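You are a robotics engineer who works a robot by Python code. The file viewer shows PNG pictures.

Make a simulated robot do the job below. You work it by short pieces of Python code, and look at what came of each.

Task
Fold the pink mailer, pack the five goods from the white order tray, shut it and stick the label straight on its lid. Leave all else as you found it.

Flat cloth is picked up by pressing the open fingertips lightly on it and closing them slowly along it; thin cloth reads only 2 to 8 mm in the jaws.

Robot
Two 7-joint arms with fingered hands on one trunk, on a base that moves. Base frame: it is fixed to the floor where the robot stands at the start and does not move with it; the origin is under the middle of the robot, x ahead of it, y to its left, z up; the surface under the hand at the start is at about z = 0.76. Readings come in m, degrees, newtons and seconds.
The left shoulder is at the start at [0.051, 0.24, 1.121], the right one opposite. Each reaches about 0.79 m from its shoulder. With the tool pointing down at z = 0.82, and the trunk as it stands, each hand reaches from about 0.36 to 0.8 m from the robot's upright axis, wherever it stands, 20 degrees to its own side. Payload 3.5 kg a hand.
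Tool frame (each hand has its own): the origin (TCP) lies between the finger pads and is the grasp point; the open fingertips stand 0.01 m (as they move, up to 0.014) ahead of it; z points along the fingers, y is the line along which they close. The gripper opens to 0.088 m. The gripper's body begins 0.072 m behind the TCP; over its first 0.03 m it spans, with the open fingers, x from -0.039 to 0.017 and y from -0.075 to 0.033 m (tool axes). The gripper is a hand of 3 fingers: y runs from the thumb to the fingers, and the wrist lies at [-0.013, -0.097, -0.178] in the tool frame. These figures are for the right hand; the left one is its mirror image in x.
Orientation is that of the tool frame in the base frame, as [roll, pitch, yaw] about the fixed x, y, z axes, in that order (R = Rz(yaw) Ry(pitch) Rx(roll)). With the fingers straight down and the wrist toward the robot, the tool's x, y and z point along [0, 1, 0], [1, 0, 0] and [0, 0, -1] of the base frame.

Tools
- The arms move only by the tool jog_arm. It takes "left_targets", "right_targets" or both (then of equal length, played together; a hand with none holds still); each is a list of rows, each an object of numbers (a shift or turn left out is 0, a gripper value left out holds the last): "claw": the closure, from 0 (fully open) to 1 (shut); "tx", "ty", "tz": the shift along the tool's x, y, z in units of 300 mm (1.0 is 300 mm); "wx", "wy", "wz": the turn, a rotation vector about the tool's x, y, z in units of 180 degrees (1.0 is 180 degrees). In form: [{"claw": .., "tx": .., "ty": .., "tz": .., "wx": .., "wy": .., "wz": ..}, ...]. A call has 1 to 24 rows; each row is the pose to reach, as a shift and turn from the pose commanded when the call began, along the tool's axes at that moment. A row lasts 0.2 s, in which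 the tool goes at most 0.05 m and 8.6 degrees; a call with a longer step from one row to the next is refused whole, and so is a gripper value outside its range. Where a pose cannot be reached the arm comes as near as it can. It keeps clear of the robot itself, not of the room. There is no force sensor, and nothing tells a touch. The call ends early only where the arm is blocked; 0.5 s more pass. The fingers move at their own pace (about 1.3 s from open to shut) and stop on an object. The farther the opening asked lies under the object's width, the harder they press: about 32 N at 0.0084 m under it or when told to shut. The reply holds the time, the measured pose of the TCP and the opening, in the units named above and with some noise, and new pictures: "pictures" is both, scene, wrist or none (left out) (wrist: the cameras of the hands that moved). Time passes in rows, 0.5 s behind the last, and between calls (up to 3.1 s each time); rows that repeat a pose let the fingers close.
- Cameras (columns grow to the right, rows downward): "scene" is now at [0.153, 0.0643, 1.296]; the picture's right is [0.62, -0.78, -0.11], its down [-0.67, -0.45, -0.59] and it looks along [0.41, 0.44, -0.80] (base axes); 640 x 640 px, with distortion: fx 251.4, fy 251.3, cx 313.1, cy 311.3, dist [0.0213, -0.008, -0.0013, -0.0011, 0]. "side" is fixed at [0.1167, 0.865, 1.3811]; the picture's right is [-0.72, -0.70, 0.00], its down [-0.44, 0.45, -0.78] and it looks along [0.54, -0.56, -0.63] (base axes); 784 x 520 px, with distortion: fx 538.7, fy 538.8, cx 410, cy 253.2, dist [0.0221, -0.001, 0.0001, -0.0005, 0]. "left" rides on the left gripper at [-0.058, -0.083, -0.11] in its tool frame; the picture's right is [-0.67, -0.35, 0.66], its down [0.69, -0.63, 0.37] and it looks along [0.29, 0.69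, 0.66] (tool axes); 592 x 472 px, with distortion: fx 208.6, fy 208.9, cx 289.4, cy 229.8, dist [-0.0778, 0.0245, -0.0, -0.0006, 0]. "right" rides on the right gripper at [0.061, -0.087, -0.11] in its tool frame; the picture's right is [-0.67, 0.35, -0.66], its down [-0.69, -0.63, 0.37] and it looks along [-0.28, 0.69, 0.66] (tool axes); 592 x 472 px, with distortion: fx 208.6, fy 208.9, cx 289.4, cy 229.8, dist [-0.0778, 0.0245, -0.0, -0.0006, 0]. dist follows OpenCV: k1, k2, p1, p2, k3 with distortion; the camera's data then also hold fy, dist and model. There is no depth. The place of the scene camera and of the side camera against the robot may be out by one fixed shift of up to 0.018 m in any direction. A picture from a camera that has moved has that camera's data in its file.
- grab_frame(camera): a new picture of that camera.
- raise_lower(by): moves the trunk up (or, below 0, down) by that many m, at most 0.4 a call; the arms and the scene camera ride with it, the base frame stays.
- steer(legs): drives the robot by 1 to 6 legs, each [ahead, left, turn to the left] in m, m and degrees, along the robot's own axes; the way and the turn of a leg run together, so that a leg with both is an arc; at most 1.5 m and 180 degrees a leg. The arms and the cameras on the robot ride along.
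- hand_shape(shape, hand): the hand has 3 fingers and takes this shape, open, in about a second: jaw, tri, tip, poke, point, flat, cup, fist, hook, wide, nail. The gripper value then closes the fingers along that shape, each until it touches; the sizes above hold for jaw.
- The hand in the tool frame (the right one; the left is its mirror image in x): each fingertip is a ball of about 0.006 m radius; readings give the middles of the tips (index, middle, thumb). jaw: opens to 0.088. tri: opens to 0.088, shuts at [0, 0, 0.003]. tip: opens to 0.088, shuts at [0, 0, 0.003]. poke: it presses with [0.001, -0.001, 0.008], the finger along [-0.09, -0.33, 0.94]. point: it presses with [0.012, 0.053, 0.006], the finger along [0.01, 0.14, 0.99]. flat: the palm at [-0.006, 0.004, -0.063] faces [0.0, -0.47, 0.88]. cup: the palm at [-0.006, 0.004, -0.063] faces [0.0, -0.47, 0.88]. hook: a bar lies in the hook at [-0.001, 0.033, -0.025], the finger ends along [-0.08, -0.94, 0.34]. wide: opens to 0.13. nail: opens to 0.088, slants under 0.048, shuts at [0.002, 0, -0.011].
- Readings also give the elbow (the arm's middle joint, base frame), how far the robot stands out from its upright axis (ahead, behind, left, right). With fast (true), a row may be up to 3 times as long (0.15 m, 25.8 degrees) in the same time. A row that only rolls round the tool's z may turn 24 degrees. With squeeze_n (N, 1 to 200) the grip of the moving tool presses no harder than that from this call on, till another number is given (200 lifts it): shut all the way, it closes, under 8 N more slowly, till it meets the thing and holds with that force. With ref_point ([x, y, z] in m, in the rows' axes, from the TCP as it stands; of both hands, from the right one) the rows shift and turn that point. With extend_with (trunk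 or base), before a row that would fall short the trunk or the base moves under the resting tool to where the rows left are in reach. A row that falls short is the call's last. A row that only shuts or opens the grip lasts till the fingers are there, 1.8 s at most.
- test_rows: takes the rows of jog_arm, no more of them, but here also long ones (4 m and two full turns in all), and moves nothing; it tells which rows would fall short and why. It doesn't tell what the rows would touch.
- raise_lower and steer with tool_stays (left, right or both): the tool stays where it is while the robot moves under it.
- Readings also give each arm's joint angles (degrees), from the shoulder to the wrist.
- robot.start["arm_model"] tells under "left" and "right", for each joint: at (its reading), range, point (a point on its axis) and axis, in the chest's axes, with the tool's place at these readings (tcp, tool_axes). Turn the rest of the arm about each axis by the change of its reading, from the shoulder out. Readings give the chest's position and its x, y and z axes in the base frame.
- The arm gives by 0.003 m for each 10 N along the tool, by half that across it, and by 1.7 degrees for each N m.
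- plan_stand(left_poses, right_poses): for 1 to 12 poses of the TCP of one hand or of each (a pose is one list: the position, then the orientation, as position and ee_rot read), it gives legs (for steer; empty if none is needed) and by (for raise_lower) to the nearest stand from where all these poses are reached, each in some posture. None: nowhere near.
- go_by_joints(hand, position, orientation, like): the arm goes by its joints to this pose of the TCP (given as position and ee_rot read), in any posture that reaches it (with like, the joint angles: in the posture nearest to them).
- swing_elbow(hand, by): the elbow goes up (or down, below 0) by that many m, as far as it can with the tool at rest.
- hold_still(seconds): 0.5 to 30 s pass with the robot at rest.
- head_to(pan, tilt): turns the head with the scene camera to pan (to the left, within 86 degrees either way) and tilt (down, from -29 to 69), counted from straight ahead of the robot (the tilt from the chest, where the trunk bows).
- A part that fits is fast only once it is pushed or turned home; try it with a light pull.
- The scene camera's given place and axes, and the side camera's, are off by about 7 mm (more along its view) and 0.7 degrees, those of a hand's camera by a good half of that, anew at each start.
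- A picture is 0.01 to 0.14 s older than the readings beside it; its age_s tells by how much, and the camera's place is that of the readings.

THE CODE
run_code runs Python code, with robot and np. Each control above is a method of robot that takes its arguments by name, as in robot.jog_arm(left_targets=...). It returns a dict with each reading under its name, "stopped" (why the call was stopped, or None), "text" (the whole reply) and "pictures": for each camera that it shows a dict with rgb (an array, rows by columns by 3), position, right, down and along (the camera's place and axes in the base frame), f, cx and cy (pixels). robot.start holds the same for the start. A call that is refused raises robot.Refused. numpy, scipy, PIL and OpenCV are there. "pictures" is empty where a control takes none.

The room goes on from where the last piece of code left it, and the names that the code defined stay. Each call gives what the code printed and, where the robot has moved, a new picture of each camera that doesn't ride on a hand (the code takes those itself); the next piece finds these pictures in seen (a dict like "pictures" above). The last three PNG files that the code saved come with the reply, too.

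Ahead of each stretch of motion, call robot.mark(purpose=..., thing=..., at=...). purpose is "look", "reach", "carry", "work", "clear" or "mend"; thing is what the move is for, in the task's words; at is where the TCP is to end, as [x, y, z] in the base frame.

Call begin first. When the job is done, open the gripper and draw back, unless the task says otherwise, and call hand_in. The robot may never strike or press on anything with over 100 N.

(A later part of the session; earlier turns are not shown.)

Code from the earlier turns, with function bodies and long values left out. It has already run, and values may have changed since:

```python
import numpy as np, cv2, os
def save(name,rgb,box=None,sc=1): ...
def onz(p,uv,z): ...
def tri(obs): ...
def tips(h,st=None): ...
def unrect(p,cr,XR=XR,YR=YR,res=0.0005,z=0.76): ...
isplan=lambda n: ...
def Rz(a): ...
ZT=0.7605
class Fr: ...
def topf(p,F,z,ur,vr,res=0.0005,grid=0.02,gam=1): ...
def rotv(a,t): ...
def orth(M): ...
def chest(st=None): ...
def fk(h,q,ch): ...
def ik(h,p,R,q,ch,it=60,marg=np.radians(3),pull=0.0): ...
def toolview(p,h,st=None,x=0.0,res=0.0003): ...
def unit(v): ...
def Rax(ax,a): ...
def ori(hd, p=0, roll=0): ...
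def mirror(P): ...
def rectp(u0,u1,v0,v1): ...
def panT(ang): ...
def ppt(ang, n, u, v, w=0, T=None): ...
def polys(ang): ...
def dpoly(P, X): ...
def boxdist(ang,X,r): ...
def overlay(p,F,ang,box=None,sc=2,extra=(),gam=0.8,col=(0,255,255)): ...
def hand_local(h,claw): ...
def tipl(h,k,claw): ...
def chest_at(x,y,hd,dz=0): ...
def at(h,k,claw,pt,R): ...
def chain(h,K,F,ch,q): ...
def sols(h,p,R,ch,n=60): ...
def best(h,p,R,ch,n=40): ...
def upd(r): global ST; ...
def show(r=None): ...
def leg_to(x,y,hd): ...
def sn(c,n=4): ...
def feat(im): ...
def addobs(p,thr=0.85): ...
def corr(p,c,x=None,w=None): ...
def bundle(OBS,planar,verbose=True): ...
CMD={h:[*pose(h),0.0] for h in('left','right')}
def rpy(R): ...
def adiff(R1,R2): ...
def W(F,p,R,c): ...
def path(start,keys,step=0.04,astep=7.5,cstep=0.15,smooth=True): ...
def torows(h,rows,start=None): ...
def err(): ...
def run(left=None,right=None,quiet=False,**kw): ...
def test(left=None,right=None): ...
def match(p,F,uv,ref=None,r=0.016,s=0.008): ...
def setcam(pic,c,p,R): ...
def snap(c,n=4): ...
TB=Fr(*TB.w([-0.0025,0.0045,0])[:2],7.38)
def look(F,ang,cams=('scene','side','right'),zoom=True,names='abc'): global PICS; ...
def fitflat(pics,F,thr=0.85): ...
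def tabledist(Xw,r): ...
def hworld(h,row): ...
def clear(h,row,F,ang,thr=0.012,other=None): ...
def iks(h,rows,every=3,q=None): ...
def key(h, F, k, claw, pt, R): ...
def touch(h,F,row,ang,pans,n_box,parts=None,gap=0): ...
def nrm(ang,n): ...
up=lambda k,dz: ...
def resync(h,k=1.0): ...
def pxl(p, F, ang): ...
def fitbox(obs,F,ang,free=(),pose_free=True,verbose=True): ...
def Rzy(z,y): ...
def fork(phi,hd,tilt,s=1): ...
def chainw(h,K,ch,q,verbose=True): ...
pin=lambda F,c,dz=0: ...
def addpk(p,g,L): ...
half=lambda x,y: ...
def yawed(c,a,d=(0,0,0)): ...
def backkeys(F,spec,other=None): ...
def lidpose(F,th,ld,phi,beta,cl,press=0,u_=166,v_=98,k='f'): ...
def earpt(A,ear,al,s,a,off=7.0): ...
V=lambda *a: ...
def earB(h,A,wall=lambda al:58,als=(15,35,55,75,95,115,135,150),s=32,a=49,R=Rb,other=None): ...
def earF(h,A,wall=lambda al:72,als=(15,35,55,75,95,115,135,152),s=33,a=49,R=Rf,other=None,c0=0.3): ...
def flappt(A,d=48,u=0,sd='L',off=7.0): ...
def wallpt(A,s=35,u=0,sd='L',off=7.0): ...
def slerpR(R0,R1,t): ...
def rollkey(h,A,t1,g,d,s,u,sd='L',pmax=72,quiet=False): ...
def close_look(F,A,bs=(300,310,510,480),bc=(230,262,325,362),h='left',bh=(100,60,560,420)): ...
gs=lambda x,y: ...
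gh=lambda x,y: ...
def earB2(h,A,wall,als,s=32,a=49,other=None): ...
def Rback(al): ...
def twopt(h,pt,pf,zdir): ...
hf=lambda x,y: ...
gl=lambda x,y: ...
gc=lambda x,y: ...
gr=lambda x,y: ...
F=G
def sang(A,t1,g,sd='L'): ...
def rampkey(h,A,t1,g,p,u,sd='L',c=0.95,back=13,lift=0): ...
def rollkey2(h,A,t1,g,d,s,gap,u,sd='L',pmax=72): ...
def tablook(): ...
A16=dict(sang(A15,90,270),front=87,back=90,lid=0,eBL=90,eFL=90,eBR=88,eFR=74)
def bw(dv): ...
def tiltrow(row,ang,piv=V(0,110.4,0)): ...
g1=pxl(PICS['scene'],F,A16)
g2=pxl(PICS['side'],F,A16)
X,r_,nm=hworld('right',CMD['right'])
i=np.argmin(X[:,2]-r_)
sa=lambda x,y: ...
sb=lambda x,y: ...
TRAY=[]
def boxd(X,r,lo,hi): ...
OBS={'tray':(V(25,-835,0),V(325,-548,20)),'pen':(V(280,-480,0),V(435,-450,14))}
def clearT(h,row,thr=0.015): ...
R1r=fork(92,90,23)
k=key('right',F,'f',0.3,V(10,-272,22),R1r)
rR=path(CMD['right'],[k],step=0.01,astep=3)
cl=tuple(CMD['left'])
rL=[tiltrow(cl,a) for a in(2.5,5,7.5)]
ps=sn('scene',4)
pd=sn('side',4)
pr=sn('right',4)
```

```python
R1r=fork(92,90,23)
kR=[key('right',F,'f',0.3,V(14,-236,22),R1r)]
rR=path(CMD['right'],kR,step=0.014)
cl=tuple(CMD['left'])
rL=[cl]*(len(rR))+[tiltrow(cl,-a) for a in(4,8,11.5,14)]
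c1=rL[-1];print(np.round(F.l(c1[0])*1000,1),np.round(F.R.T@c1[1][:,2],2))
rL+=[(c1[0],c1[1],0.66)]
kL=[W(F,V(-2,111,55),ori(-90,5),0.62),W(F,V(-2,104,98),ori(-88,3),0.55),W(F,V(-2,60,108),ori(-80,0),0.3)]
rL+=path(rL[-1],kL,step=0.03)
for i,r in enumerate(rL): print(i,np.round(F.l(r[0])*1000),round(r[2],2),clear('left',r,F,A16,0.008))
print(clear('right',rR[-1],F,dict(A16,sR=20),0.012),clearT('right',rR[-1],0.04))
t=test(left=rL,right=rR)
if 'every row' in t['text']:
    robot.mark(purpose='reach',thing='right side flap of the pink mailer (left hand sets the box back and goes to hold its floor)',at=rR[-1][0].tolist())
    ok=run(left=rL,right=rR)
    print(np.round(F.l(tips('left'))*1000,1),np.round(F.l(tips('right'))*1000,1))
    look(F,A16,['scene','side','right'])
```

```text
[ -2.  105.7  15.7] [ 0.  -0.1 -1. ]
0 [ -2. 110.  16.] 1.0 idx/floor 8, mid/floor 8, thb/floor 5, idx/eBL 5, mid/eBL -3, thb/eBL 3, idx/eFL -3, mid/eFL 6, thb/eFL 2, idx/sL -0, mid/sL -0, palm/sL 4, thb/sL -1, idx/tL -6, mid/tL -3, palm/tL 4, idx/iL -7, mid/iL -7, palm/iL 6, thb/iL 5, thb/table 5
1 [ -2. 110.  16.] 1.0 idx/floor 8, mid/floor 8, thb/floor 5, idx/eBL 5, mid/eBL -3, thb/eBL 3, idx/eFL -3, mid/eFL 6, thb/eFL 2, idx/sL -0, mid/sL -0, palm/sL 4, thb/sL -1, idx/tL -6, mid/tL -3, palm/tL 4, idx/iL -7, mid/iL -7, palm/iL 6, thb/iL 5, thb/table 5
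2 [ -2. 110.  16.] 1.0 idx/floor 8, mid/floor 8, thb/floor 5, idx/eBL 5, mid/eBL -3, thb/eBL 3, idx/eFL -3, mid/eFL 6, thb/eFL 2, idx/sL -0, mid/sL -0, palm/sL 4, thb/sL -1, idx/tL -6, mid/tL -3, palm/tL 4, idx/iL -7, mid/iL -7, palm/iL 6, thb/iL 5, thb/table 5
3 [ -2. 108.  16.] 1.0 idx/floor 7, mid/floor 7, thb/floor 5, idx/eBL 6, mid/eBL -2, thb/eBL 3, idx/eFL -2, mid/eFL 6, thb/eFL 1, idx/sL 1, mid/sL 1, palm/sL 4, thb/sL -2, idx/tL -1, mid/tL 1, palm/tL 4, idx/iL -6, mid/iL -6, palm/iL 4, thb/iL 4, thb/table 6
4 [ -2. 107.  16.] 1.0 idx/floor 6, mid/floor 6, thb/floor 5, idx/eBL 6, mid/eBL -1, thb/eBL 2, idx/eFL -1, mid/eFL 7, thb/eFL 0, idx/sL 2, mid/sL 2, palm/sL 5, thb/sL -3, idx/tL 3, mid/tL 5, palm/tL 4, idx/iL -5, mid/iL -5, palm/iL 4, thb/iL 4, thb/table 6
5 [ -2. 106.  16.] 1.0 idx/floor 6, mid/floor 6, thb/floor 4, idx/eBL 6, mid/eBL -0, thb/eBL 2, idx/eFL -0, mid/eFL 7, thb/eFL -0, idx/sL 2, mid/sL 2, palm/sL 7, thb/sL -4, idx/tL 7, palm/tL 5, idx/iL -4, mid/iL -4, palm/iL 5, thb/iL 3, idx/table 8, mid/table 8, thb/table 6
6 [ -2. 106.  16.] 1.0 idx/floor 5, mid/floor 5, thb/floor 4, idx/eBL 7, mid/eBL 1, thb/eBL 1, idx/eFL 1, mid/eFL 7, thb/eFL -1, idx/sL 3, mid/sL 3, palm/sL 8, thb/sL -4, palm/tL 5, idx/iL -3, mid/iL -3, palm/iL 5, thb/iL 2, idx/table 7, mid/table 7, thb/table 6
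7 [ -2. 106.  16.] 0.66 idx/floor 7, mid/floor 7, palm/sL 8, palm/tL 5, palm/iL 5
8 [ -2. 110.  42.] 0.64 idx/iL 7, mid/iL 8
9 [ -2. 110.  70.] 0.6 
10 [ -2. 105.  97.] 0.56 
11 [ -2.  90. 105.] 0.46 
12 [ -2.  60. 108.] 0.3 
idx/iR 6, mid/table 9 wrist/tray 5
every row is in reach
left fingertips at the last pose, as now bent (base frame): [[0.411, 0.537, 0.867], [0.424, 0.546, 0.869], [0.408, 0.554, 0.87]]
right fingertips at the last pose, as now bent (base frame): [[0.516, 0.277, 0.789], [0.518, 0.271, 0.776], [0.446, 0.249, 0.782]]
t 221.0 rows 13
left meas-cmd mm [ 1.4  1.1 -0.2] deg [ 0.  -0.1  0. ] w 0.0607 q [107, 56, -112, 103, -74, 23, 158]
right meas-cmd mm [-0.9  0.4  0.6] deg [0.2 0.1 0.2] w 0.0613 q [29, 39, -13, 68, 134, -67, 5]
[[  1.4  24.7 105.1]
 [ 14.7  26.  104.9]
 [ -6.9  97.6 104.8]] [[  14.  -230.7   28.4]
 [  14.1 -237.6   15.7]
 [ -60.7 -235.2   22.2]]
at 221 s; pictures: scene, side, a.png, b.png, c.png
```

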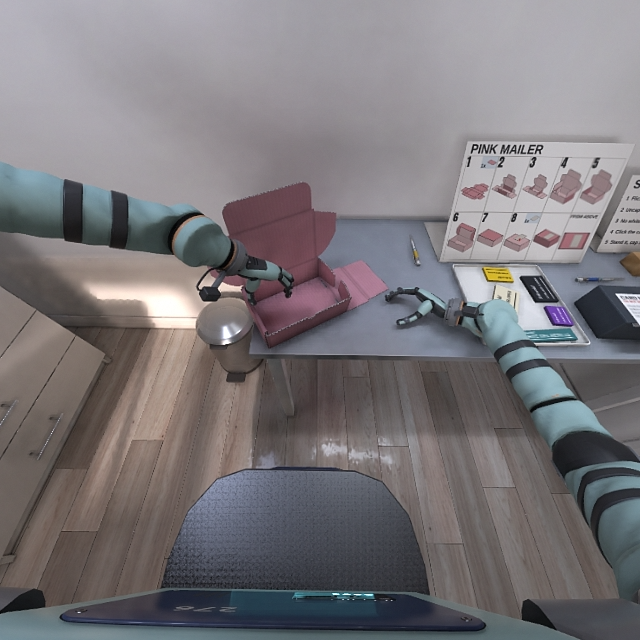

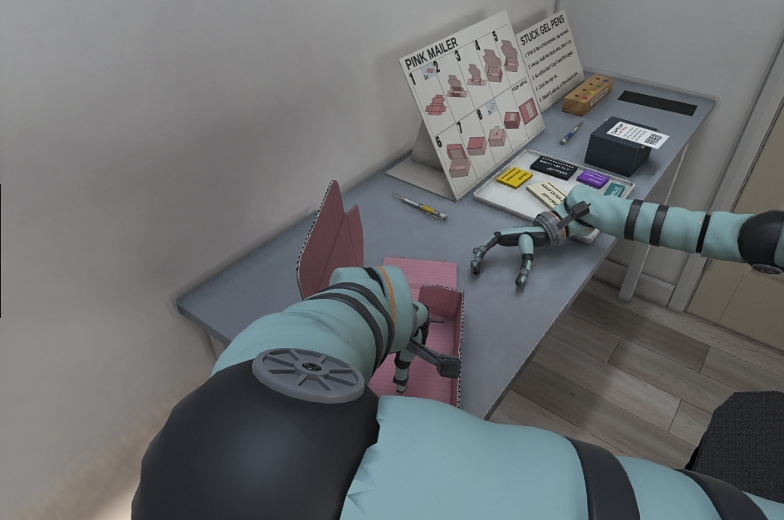

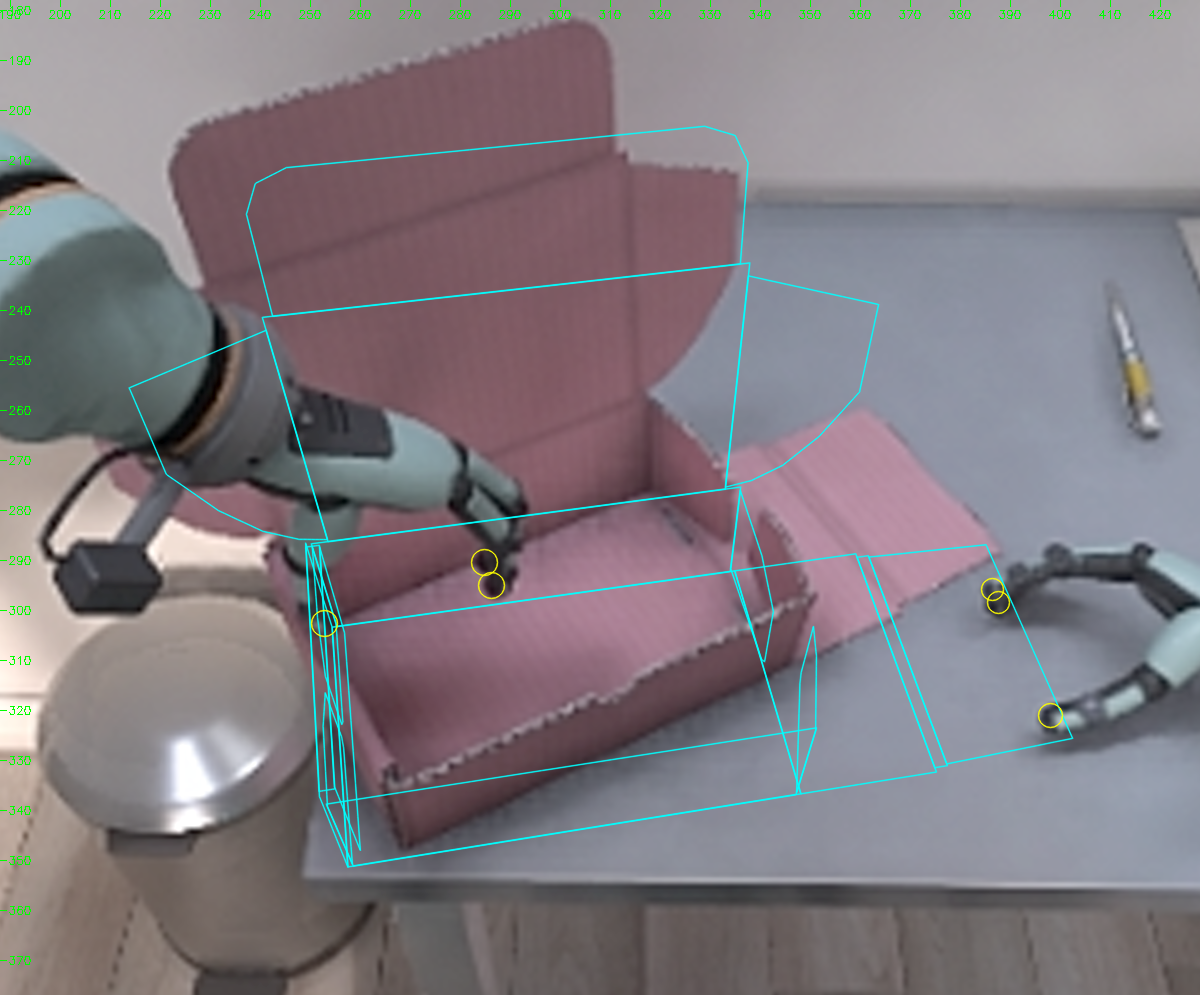

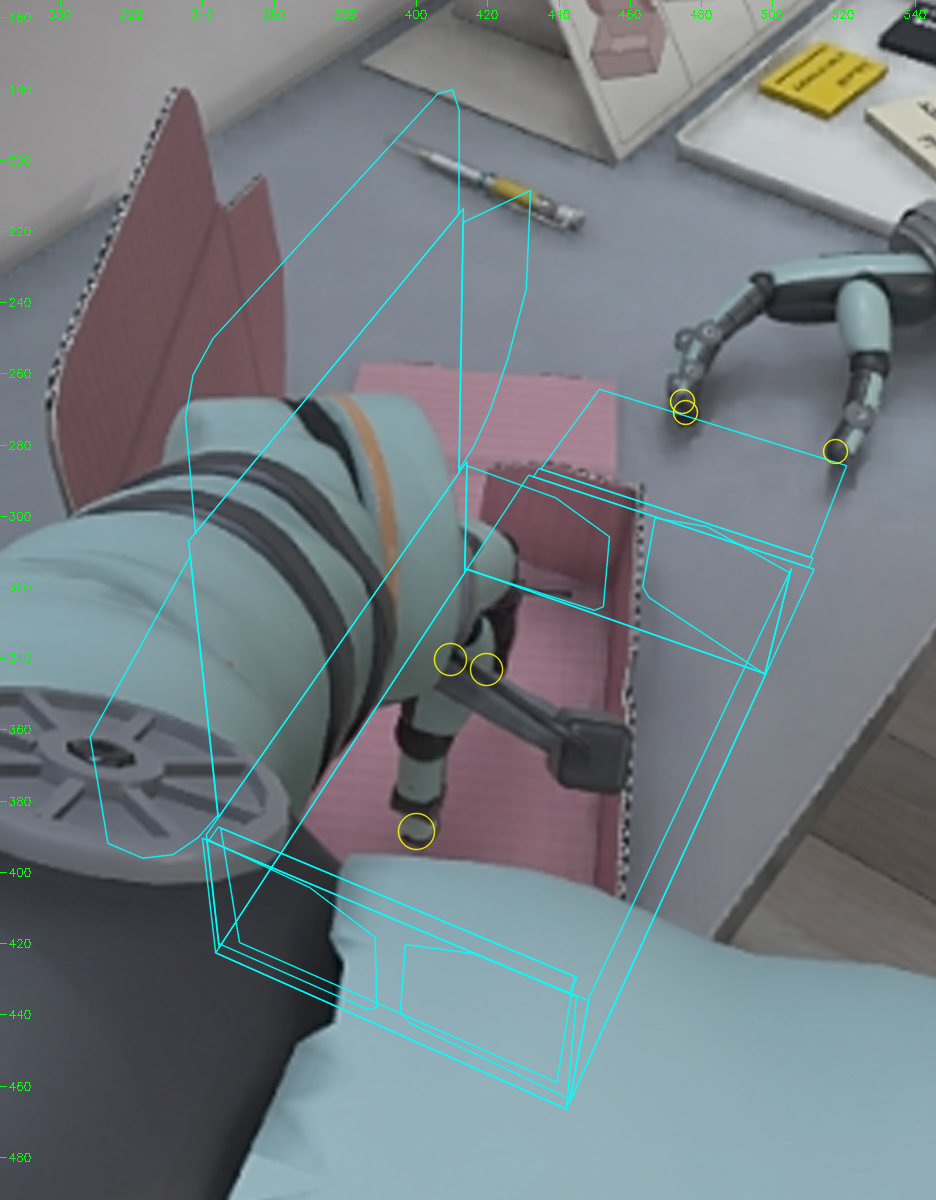

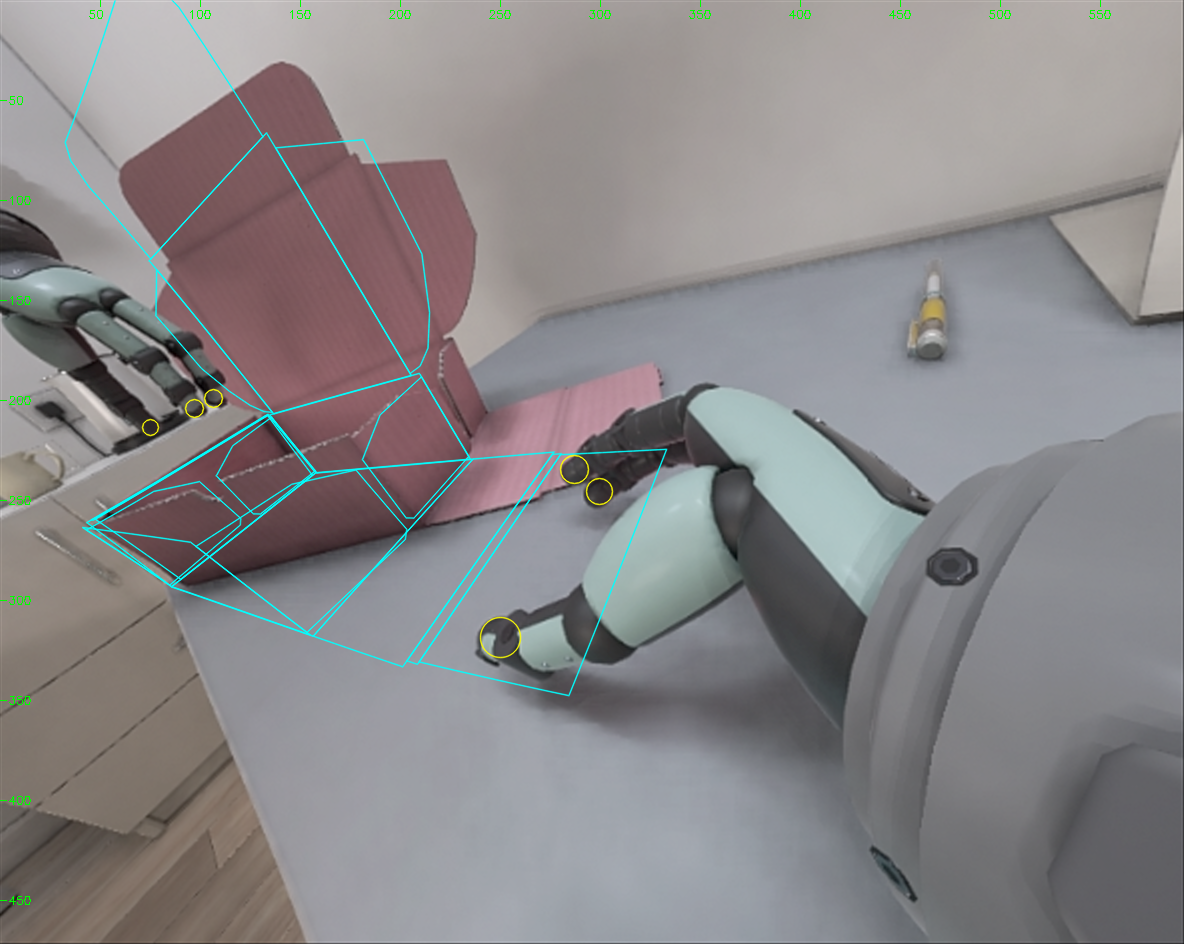

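```python
g1=pxl(PICS['scene'],F,A16);g2=pxl(PICS['side'],F,A16)
obs=addpk(PICS['scene'],g1,[((863,408),'iR',(64,-252)),((1003,557),'iR',(-64,-252)),((648,393),'back',(138.5,-107)),((812,595),'front',(-138.5,-107)),((410,845),'floor',(-70.5,109.5,-1)),((627,152),'lid',(275.5,-99)),((739,175),'wR',(248,-158.5)),((388,790),'front',(-138.5,107))])
obs+=addpk(PICS['side'],g2,[((360,365),'iR',(64,-252)),((618,380),'iR',(-64,-252)),((643,485),'front',(-138.5,-107)),((263,175),'wR',(248,-158.5))])
obs+=addpk(PICS['right'],hf,[((657,363),'iR',(64,-252)),((428,524),'floor',(-70.5,-109.5,-1)),((183,585),'floor',(-70.5,109.5,-1)),((486,412),'floor',(70.5,-109.5)),((446,160),'wR',(248,-158.5)),((357,154),'lid',(275.5,-99))])
G0=Fr(*(F.w(V(30,5,0))[:2]),F.a+18)
G,Ac=fitbox(obs,G0,A16,['front','back','lid','wR','sR'])
look(G,Ac,['scene','right','left'])
print(np.round(G.l(tips('left'))*1000,1),np.round(G.l(tips('right'))*1000,1))
```

```text
pose [ 130.9 -107.8] 29.78 {'front': 83.9, 'back': 82.8, 'lid': 1.3, 'wR': 1.3, 'sR': 0.3} res [0.7, 1.0, 0.2, 0.2, 0.9, 0.5, 0.6, 1.5, 1.4, 1.4, 0.7, 0.2, 1.0, 1.5, 3.6, 2.6, 0.5, 0.4]
[[-25.5  33.4 105.1]
 [-12.4  30.3 104.9]
 [ -9.7 105.1 104.8]] [[ -95.8 -212.5   28.4]
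 [ -97.8 -219.    15.7]
 [-168.  -192.6   22.2]]
at 221 s; pictures: a.png, b.png, c.png
```

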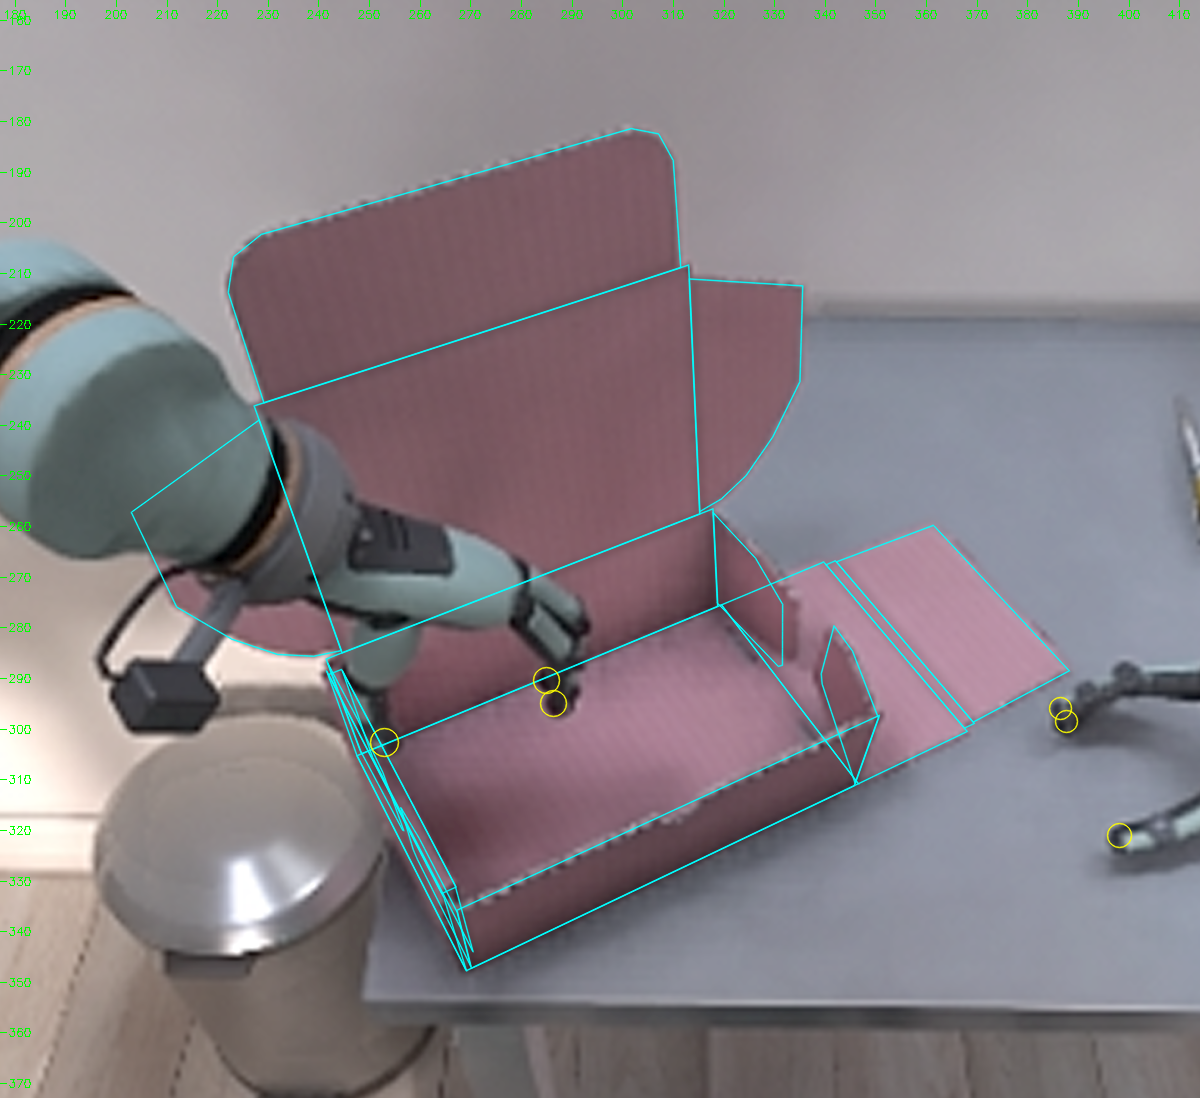

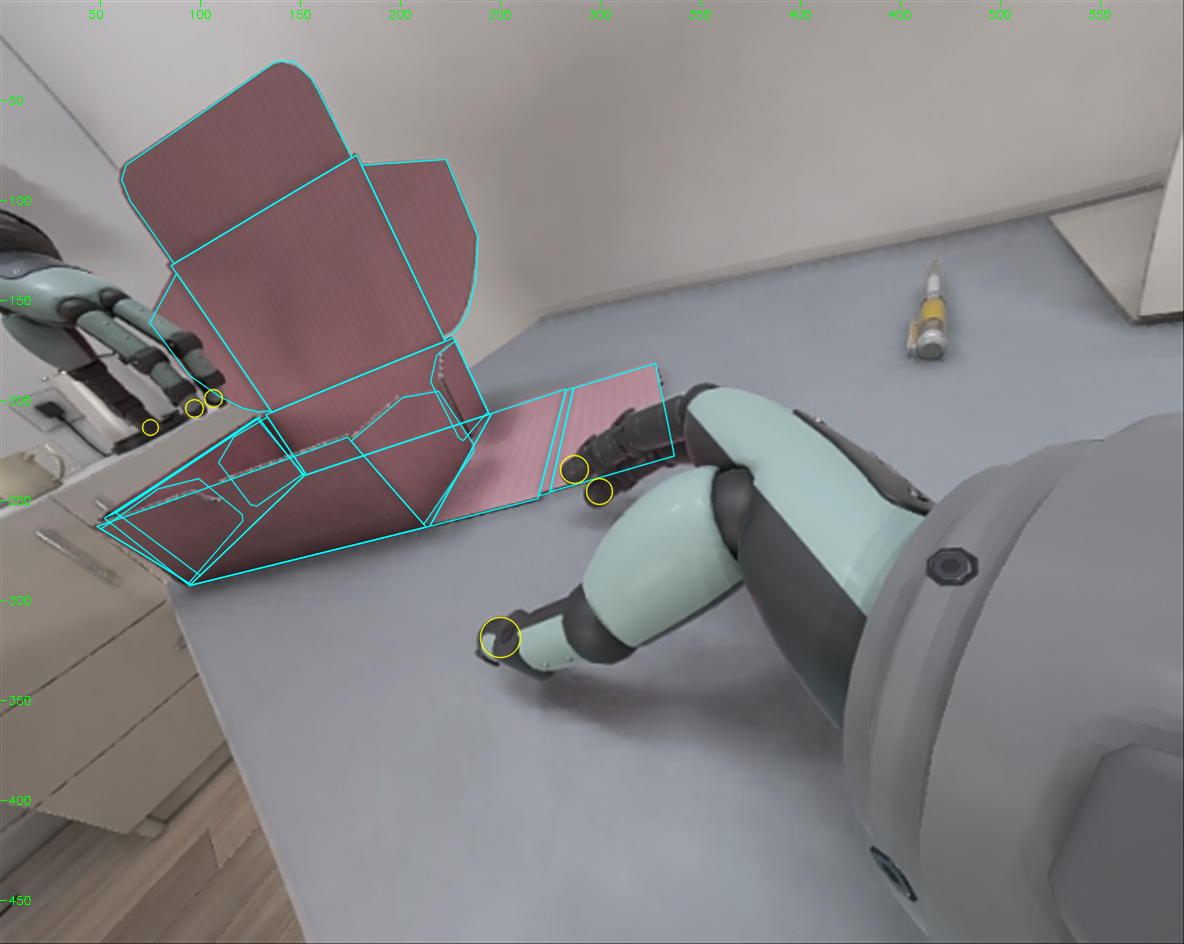

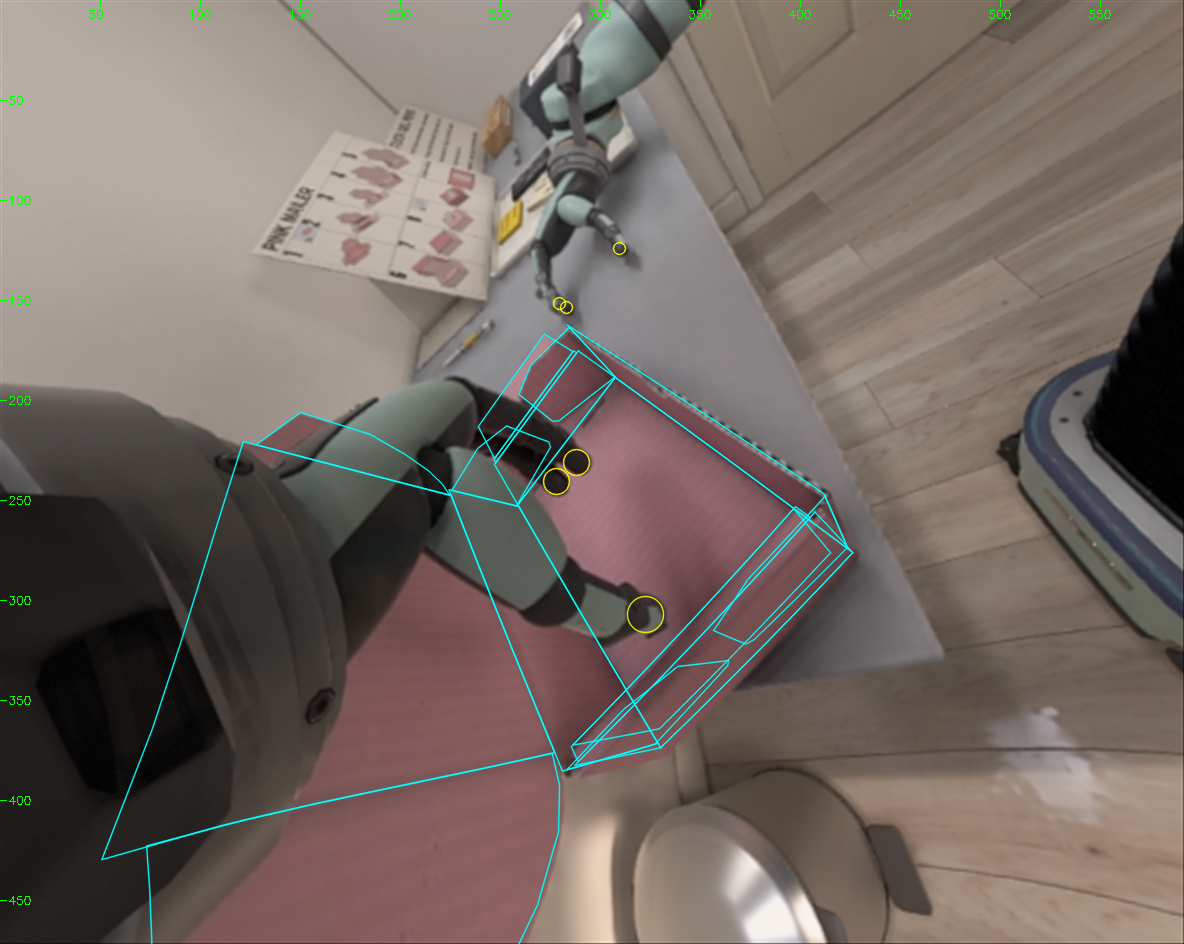

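```python
F=G;B12=G;A17=dict(Ac,eBR=80,eFR=74)
save('a.png',overlay(PICS['left'],F,None,(260,230,440,400),6,[]))
def TF(x,y,a):
    o=TB.w(V(x,y,0));return Fr(o[0],o[1],TB.a+a)
Ft=TF(75,-150,-18)
def moverow(row,F0,F1): return (F1.w(F0.l(row[0])),F1.R@F0.R.T@row[1],row[2])
Rp=ori(-90,3)
pinL=W(F,V(-2,107,22),Rp,1.0)
kL=[W(F,V(-2,100,98),ori(-90,2),0.5),W(F,V(-2,108,62),Rp,0.58),W(F,V(-2,107,22),Rp,0.62)+(0.025,)]
rL=path(CMD['left'],kL,step=0.03)
for i,r in enumerate(rL): print('L',i,np.round(F.l(r[0])*1000),round(r[2],2),clear('left',r,F,A17,0.008))
end=moverow(pinL,F,Ft);end=(end[0],Rz(-8)@end[1],1.0)
rL2=path(pinL,[end],step=0.02,astep=6)
q=iks('left',rL+rL2,2)
t=test(left=rL+rL2)
# right hand: to below the table's front edge
kR=[key('right',TB,'f',0.3,V(95,-348,50),TB.R.T@CMD['right'][1]),key('right',TB,'f',0.25,V(-10,-365,62),slerpR(TB.R.T@CMD['right'][1],ori(58,72),0.35)),key('right',TB,'f',0.2,V(-58,-392,30),slerpR(TB.R.T@CMD['right'][1],ori(58,72),0.8)),key('right',TB,'f',0.17,V(-48,-385,-24),ori(58,72))]
rR=path(CMD['right'],kR,step=0.04)
for i,r in enumerate(rR): print('R',i,np.round(TB.l(r[0])*1000),round(r[2],2),clear('right',r,F,A17,0.02),clearT('right',r,0.02))
q=iks('right',rR,2)
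t=test(right=rR)
```

```text
L 0 [ -5.  92. 104.] 0.44 
L 1 [ -2. 103.  91.] 0.53 
L 2 [ -2. 108.  64.] 0.58 
L 3 [ -2. 108.  42.] 0.61 
L 4 [ -2. 107.  22.] 0.62 
  ik 0 0.0 [108, 59, -118, 106, -78, 16, 167]
  ik 2 0.0 [112, 53, -133, 106, -66, -3, 169]
  ik 4 0.0 [107, 49, -134, 102, -64, -8, 169]
  ik 6 0.0 [86, 57, -102, 96, -73, 22, 139]
  ik 8 0.0 [81, 54, -92, 88, -67, 36, 114]
  ik 10 0.0 [80, 49, -89, 80, -64, 49, 95]
  ik 12 0.0 [81, 44, -88, 71, -63, 62, 79]
  ik 14 0.0 [83, 38, -90, 60, -64, 75, 63]
every row is in reach
left fingertips at the last pose, as now bent (base frame): [[0.416, 0.531, 0.782], [0.429, 0.525, 0.783], [0.444, 0.598, 0.779]]
R 0 [  83. -355.   45.] 0.3  
R 1 [  50. -358.   52.] 0.3  
R 2 [  19. -361.   51.] 0.29  
R 3 [ -11. -365.   50.] 0.28  
R 4 [ -35. -370.   48.] 0.26  
R 5 [ -48. -376.   45.] 0.25  
R 6 [ -58. -383.   40.] 0.24  
R 7 [ -66. -390.   31.] 0.23  
R 8 [ -73. -397.   20.] 0.22  
R 9 [ -77. -401.    7.] 0.21  
R 10 [ -77. -402.   -9.] 0.2  
R 11 [ -70. -401.  -33.] 0.18  
R 12 [ -58. -397.  -63.] 0.17  
  ik 0 0.1 [22, 43, -13, 81, 132, -62, 9]
  ik 2 0.1 [7, 43, -5, 96, 131, -58, 0]
  ik 4 0.0 [-5, 36, 3, 104, 134, -61, -18]
  ik 6 0.0 [-10, 28, 10, 103, 140, -70, -35]
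  ik 8 0.0 [-10, 22, 14, 96, 149, -82, -52]
  ik 10 0.0 [-7, 18, 17, 84, 158, -96, -67]
  ik 12 0.0 [7, 10, 29, 59, 161, -123, -74]
every row is in reach
right fingertips at the last pose, as now bent (base frame): [[0.315, 0.21, 0.731], [0.327, 0.204, 0.731], [0.309, 0.186, 0.66]]
at 221 s; pictures: scene, side, a.png
```

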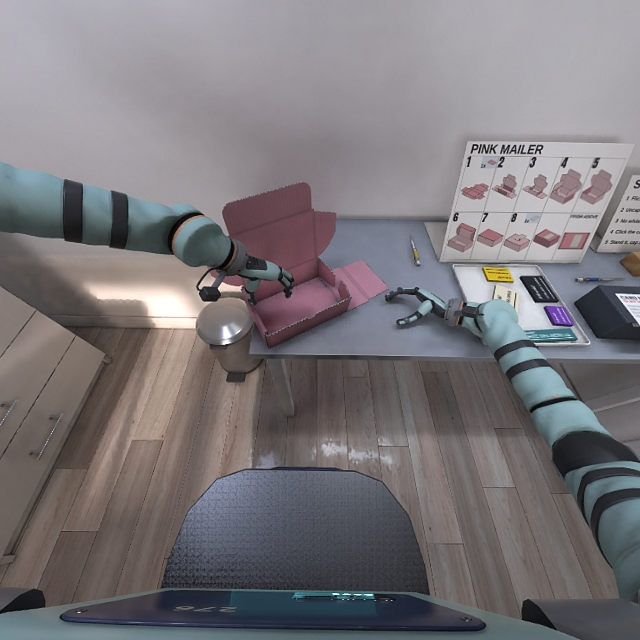

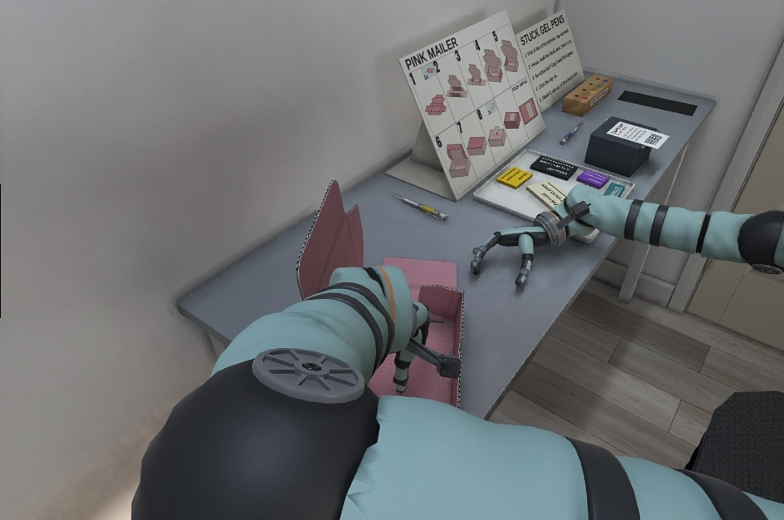

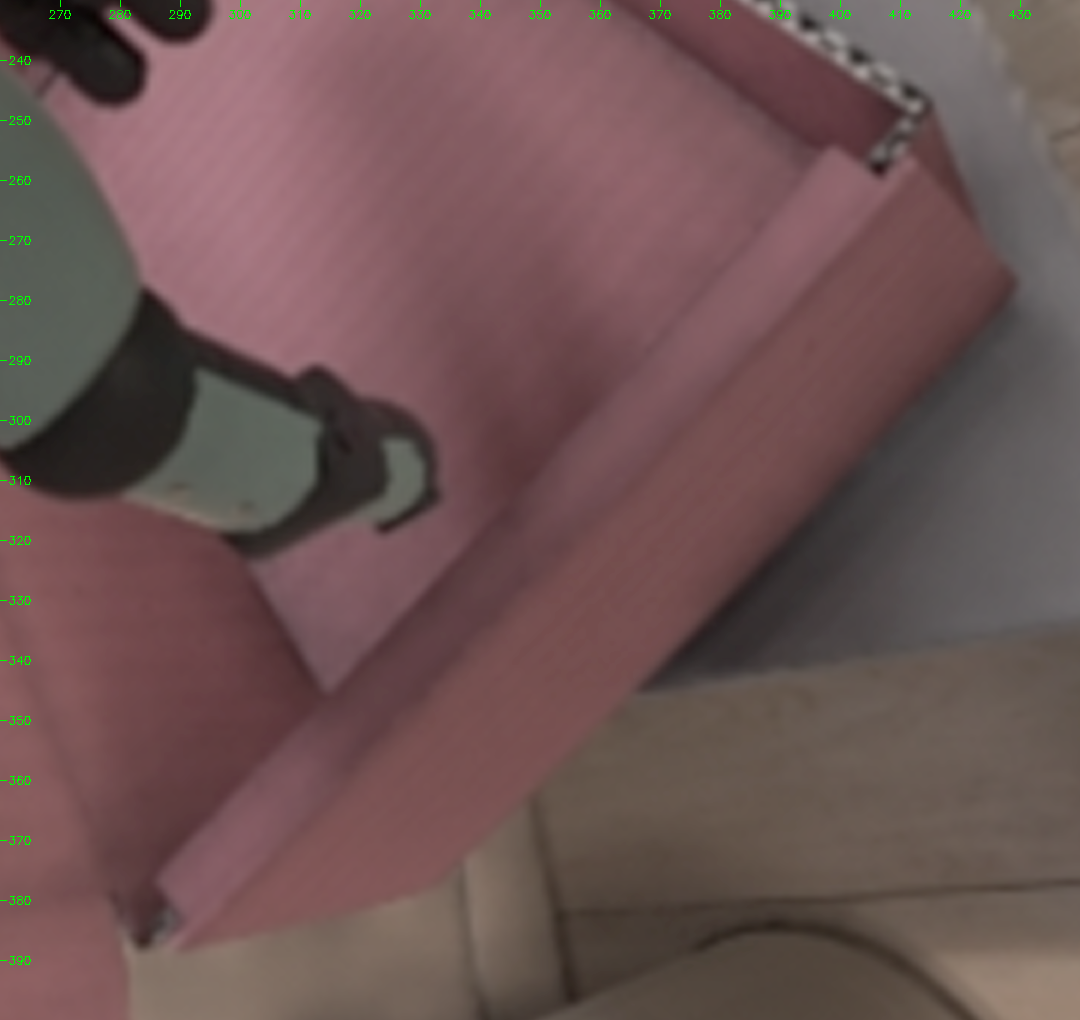

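```python
Fsave=F;F=Ft
def liftkey(t1,g,d,p,hd,u,c=0.17,A=A17):
    a=sang(A,t1,g,'R');return key('right',F,'f',c,flappt(a,d,u,'R'),ori(hd,p)),a
LK=[(0,0,52,72,76,-35),(15,15,53,72,77,-33),(30,34,54,72,79,-28),(45,54,55,71,82,-20),(60,74,55,69,85,-12),(75,95,55,65,88,-5),(87,114,54,60,90,0),(90,132,52,53,90,0),(90,152,50,45,90,0),(90,172,47,36,90,0)]
kk=[]
for x in LK:
    k,a=liftkey(*x);kk.append(k);print(x[:2],np.round(TB.l(k[0])*1000),clear('right',k,F,a,0.012),clearT('right',k))
kk.append(W(F,V(0,-102,17),ori(90,2),1.0))
r2=path(rR[-1],kk,step=0.02)
q=iks('right',rR+r2,3)
t=test(right=rR[1::3]+[rR[-1]]+kk)
F=Fsave
```

```text
(0, 0) [ -41. -377.  -45.] idx/iR -4, mid/iR -7 
(15, 15) [ -39. -376.  -12.] idx/iR -0, mid/iR -6 
(30, 34) [ -30. -366.   24.] idx/iR -0, mid/iR -1 
(45, 54) [ -15. -348.   56.] idx/iR -0, mid/iR 0 
(60, 74) [   3. -321.   80.] idx/iR -0, mid/iR 0 
(75, 95) [  22. -290.   92.] idx/iR 0, mid/iR -0 
(87, 114) [  37. -262.   93.] thb/eFR 10, idx/iR 0, mid/iR -0 
(90, 132) [  41. -248.   86.] thb/eBR 9, thb/eFR 3, thb/sR 11, idx/iR 0, mid/iR -0 
(90, 152) [  44. -240.   75.] thb/eBR 7, thb/eFR 2, thb/sR 8, idx/iR 0, mid/iR -0 
(90, 172) [  44. -238.   63.] thb/eBR 7, thb/eFR 2, thb/sR 11, idx/iR 0, mid/iR -0 
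  ik 0 0.1 [22, 43, -13, 81, 132, -62, 9]
  ik 3 0.0 [0, 39, -1, 101, 132, -59, -9]
  ik 6 0.0 [-10, 28, 10, 103, 140, -70, -35]
  ik 9 0.0 [-9, 19, 16, 91, 154, -89, -59]
  ik 12 0.0 [7, 10, 29, 59, 161, -123, -74]
  ik 15 0.0 [5, 6, 28, 74, 155, -114, -70]
  ik 18 0.0 [5, 6, 26, 86, 151, -108, -62]
  ik 21 0.0 [9, 6, 22, 93, 144, -103, -56]
  ik 24 0.0 [15, 6, 17, 95, 133, -98, -50]
  ik 27 0.0 [19, 7, 9, 100, 112, -94, -41]
  ik 30 0.0 [22, 12, 2, 103, 96, -97, -27]
  ik 33 0.0 [27, 16, -7, 103, 86, -104, -13]
  ik 34 0.0 [29, 17, -10, 102, 84, -107, -9]
every row is in reach
right fingertips at the last pose, as now bent (base frame): [[0.396, 0.394, 0.775], [0.41, 0.391, 0.776], [0.387, 0.319, 0.774]]
at 221 s; pictures: scene, side
```

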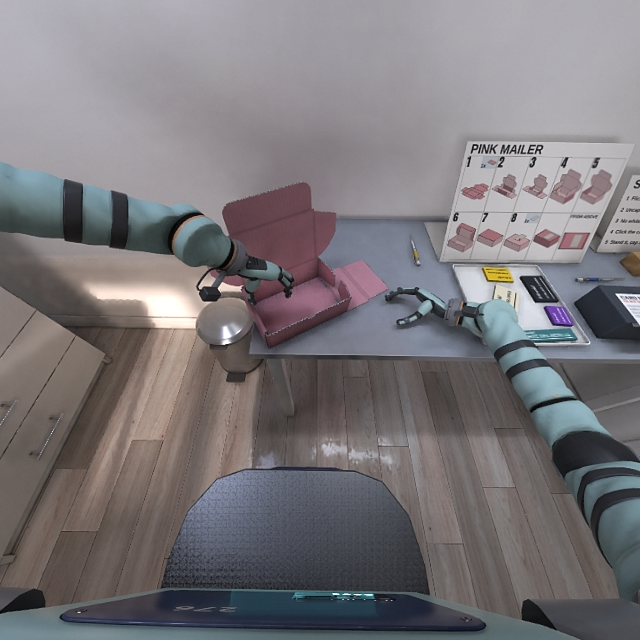

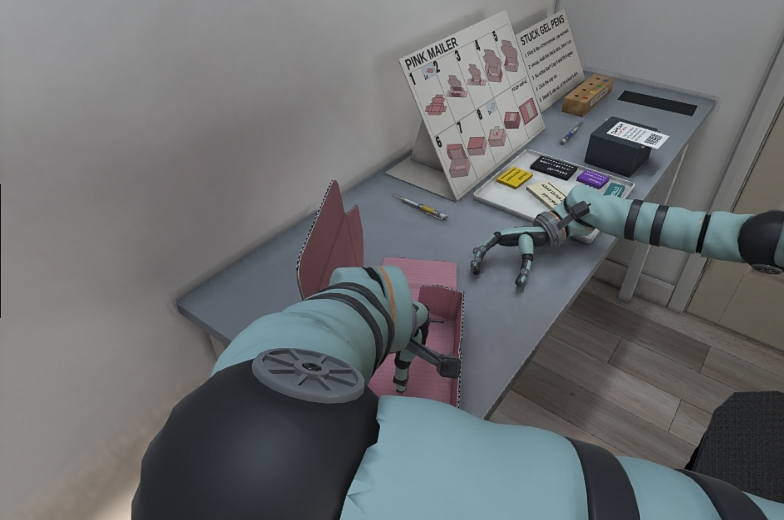

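```python
F=Fr(*(B12.w(V(0,2,0))[:2]),B12.a)
Rp=ori(-96,4)
pinL=W(F,V(-2,106,22),Rp,1.0)
kL=[W(F,V(-2,100,98),ori(-98,2),0.5),W(F,V(-2,107,62),Rp,0.58),W(F,V(-2,106,22),Rp,0.62)+(0.025,)]
rL=path(CMD['left'],kL,step=0.03)
rL+=[(pinL[0],pinL[1],c) for c in(0.8,0.95,1.0,1.0,1.0)]
end=moverow(W(F,V(-2,107,22),ori(-90,4),1.0),F,Ft);end=(end[0],Rz(-7)@end[1],1.0)
rL2=path(pinL,[end],step=0.02,astep=5.5)
R0_=TB.R.T@CMD['right'][1]
kR=[key('right',TB,'f',0.3,V(95,-350,50),R0_),key('right',TB,'f',0.25,V(-15,-378,62),slerpR(R0_,ori(58,72),0.35)),key('right',TB,'f',0.2,V(-68,-412,32),slerpR(R0_,ori(58,72),0.8)),key('right',TB,'f',0.17,V(-66,-418,-22),ori(58,72))]
rR=path(CMD['right'],kR,step=0.04)
print([(i,clear('right',r,F,A17,0.015),clearT('right',r,0.015)) for i,r in enumerate(rR) if clear('right',r,F,A17,0.015) or clearT('right',r,0.015)],clear('right',rR[-1],Ft,A17,0.04),len(rR),len(rL),len(rL2))
t=test(left=rL+rL2,right=rR)
if 'every row' in t['text']:
    robot.mark(purpose='mend',thing='turn the pink mailer so that its right flap overhangs the table edge',at=end[0].tolist())
    ok=run(left=rL+rL2,right=rR)
    print(np.round(Ft.l(tips('left'))*1000,1),np.round(Ft.l(tips('right'))*1000,1))
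    look(Ft,A17,['scene','left','right'])
```

```text
[]  13 10 9
every row is in reach
left fingertips at the last pose, as now bent (base frame): [[0.417, 0.53, 0.783], [0.43, 0.525, 0.783], [0.444, 0.598, 0.778]]
right fingertips at the last pose, as now bent (base frame): [[0.301, 0.175, 0.733], [0.313, 0.169, 0.733], [0.295, 0.15, 0.662]]
t 225.4 rows 19
left meas-cmd mm [ 0.5 -0.5  1.6] deg [-0.1  0.   0.1] w 0.0059 q [83, 39, -90, 62, -63, 74, 64]
right meas-cmd mm [-0.6  0.4 -0.4] deg [-0.2 -0.  -0.1] w 0.0723 q [8, 8, 42, 59, 164, -139, -60]
[[ -7.4  98.   20.9]
 [  9.   99.7  22.2]
 [ -2.5 113.7  21.9]] [[ -58.6 -294.2  -22.4]
 [ -44.3 -299.6  -22.8]
 [ -60.6 -323.6 -103.5]]
at 225 s; pictures: scene, side, a.png, b.png, c.png
```

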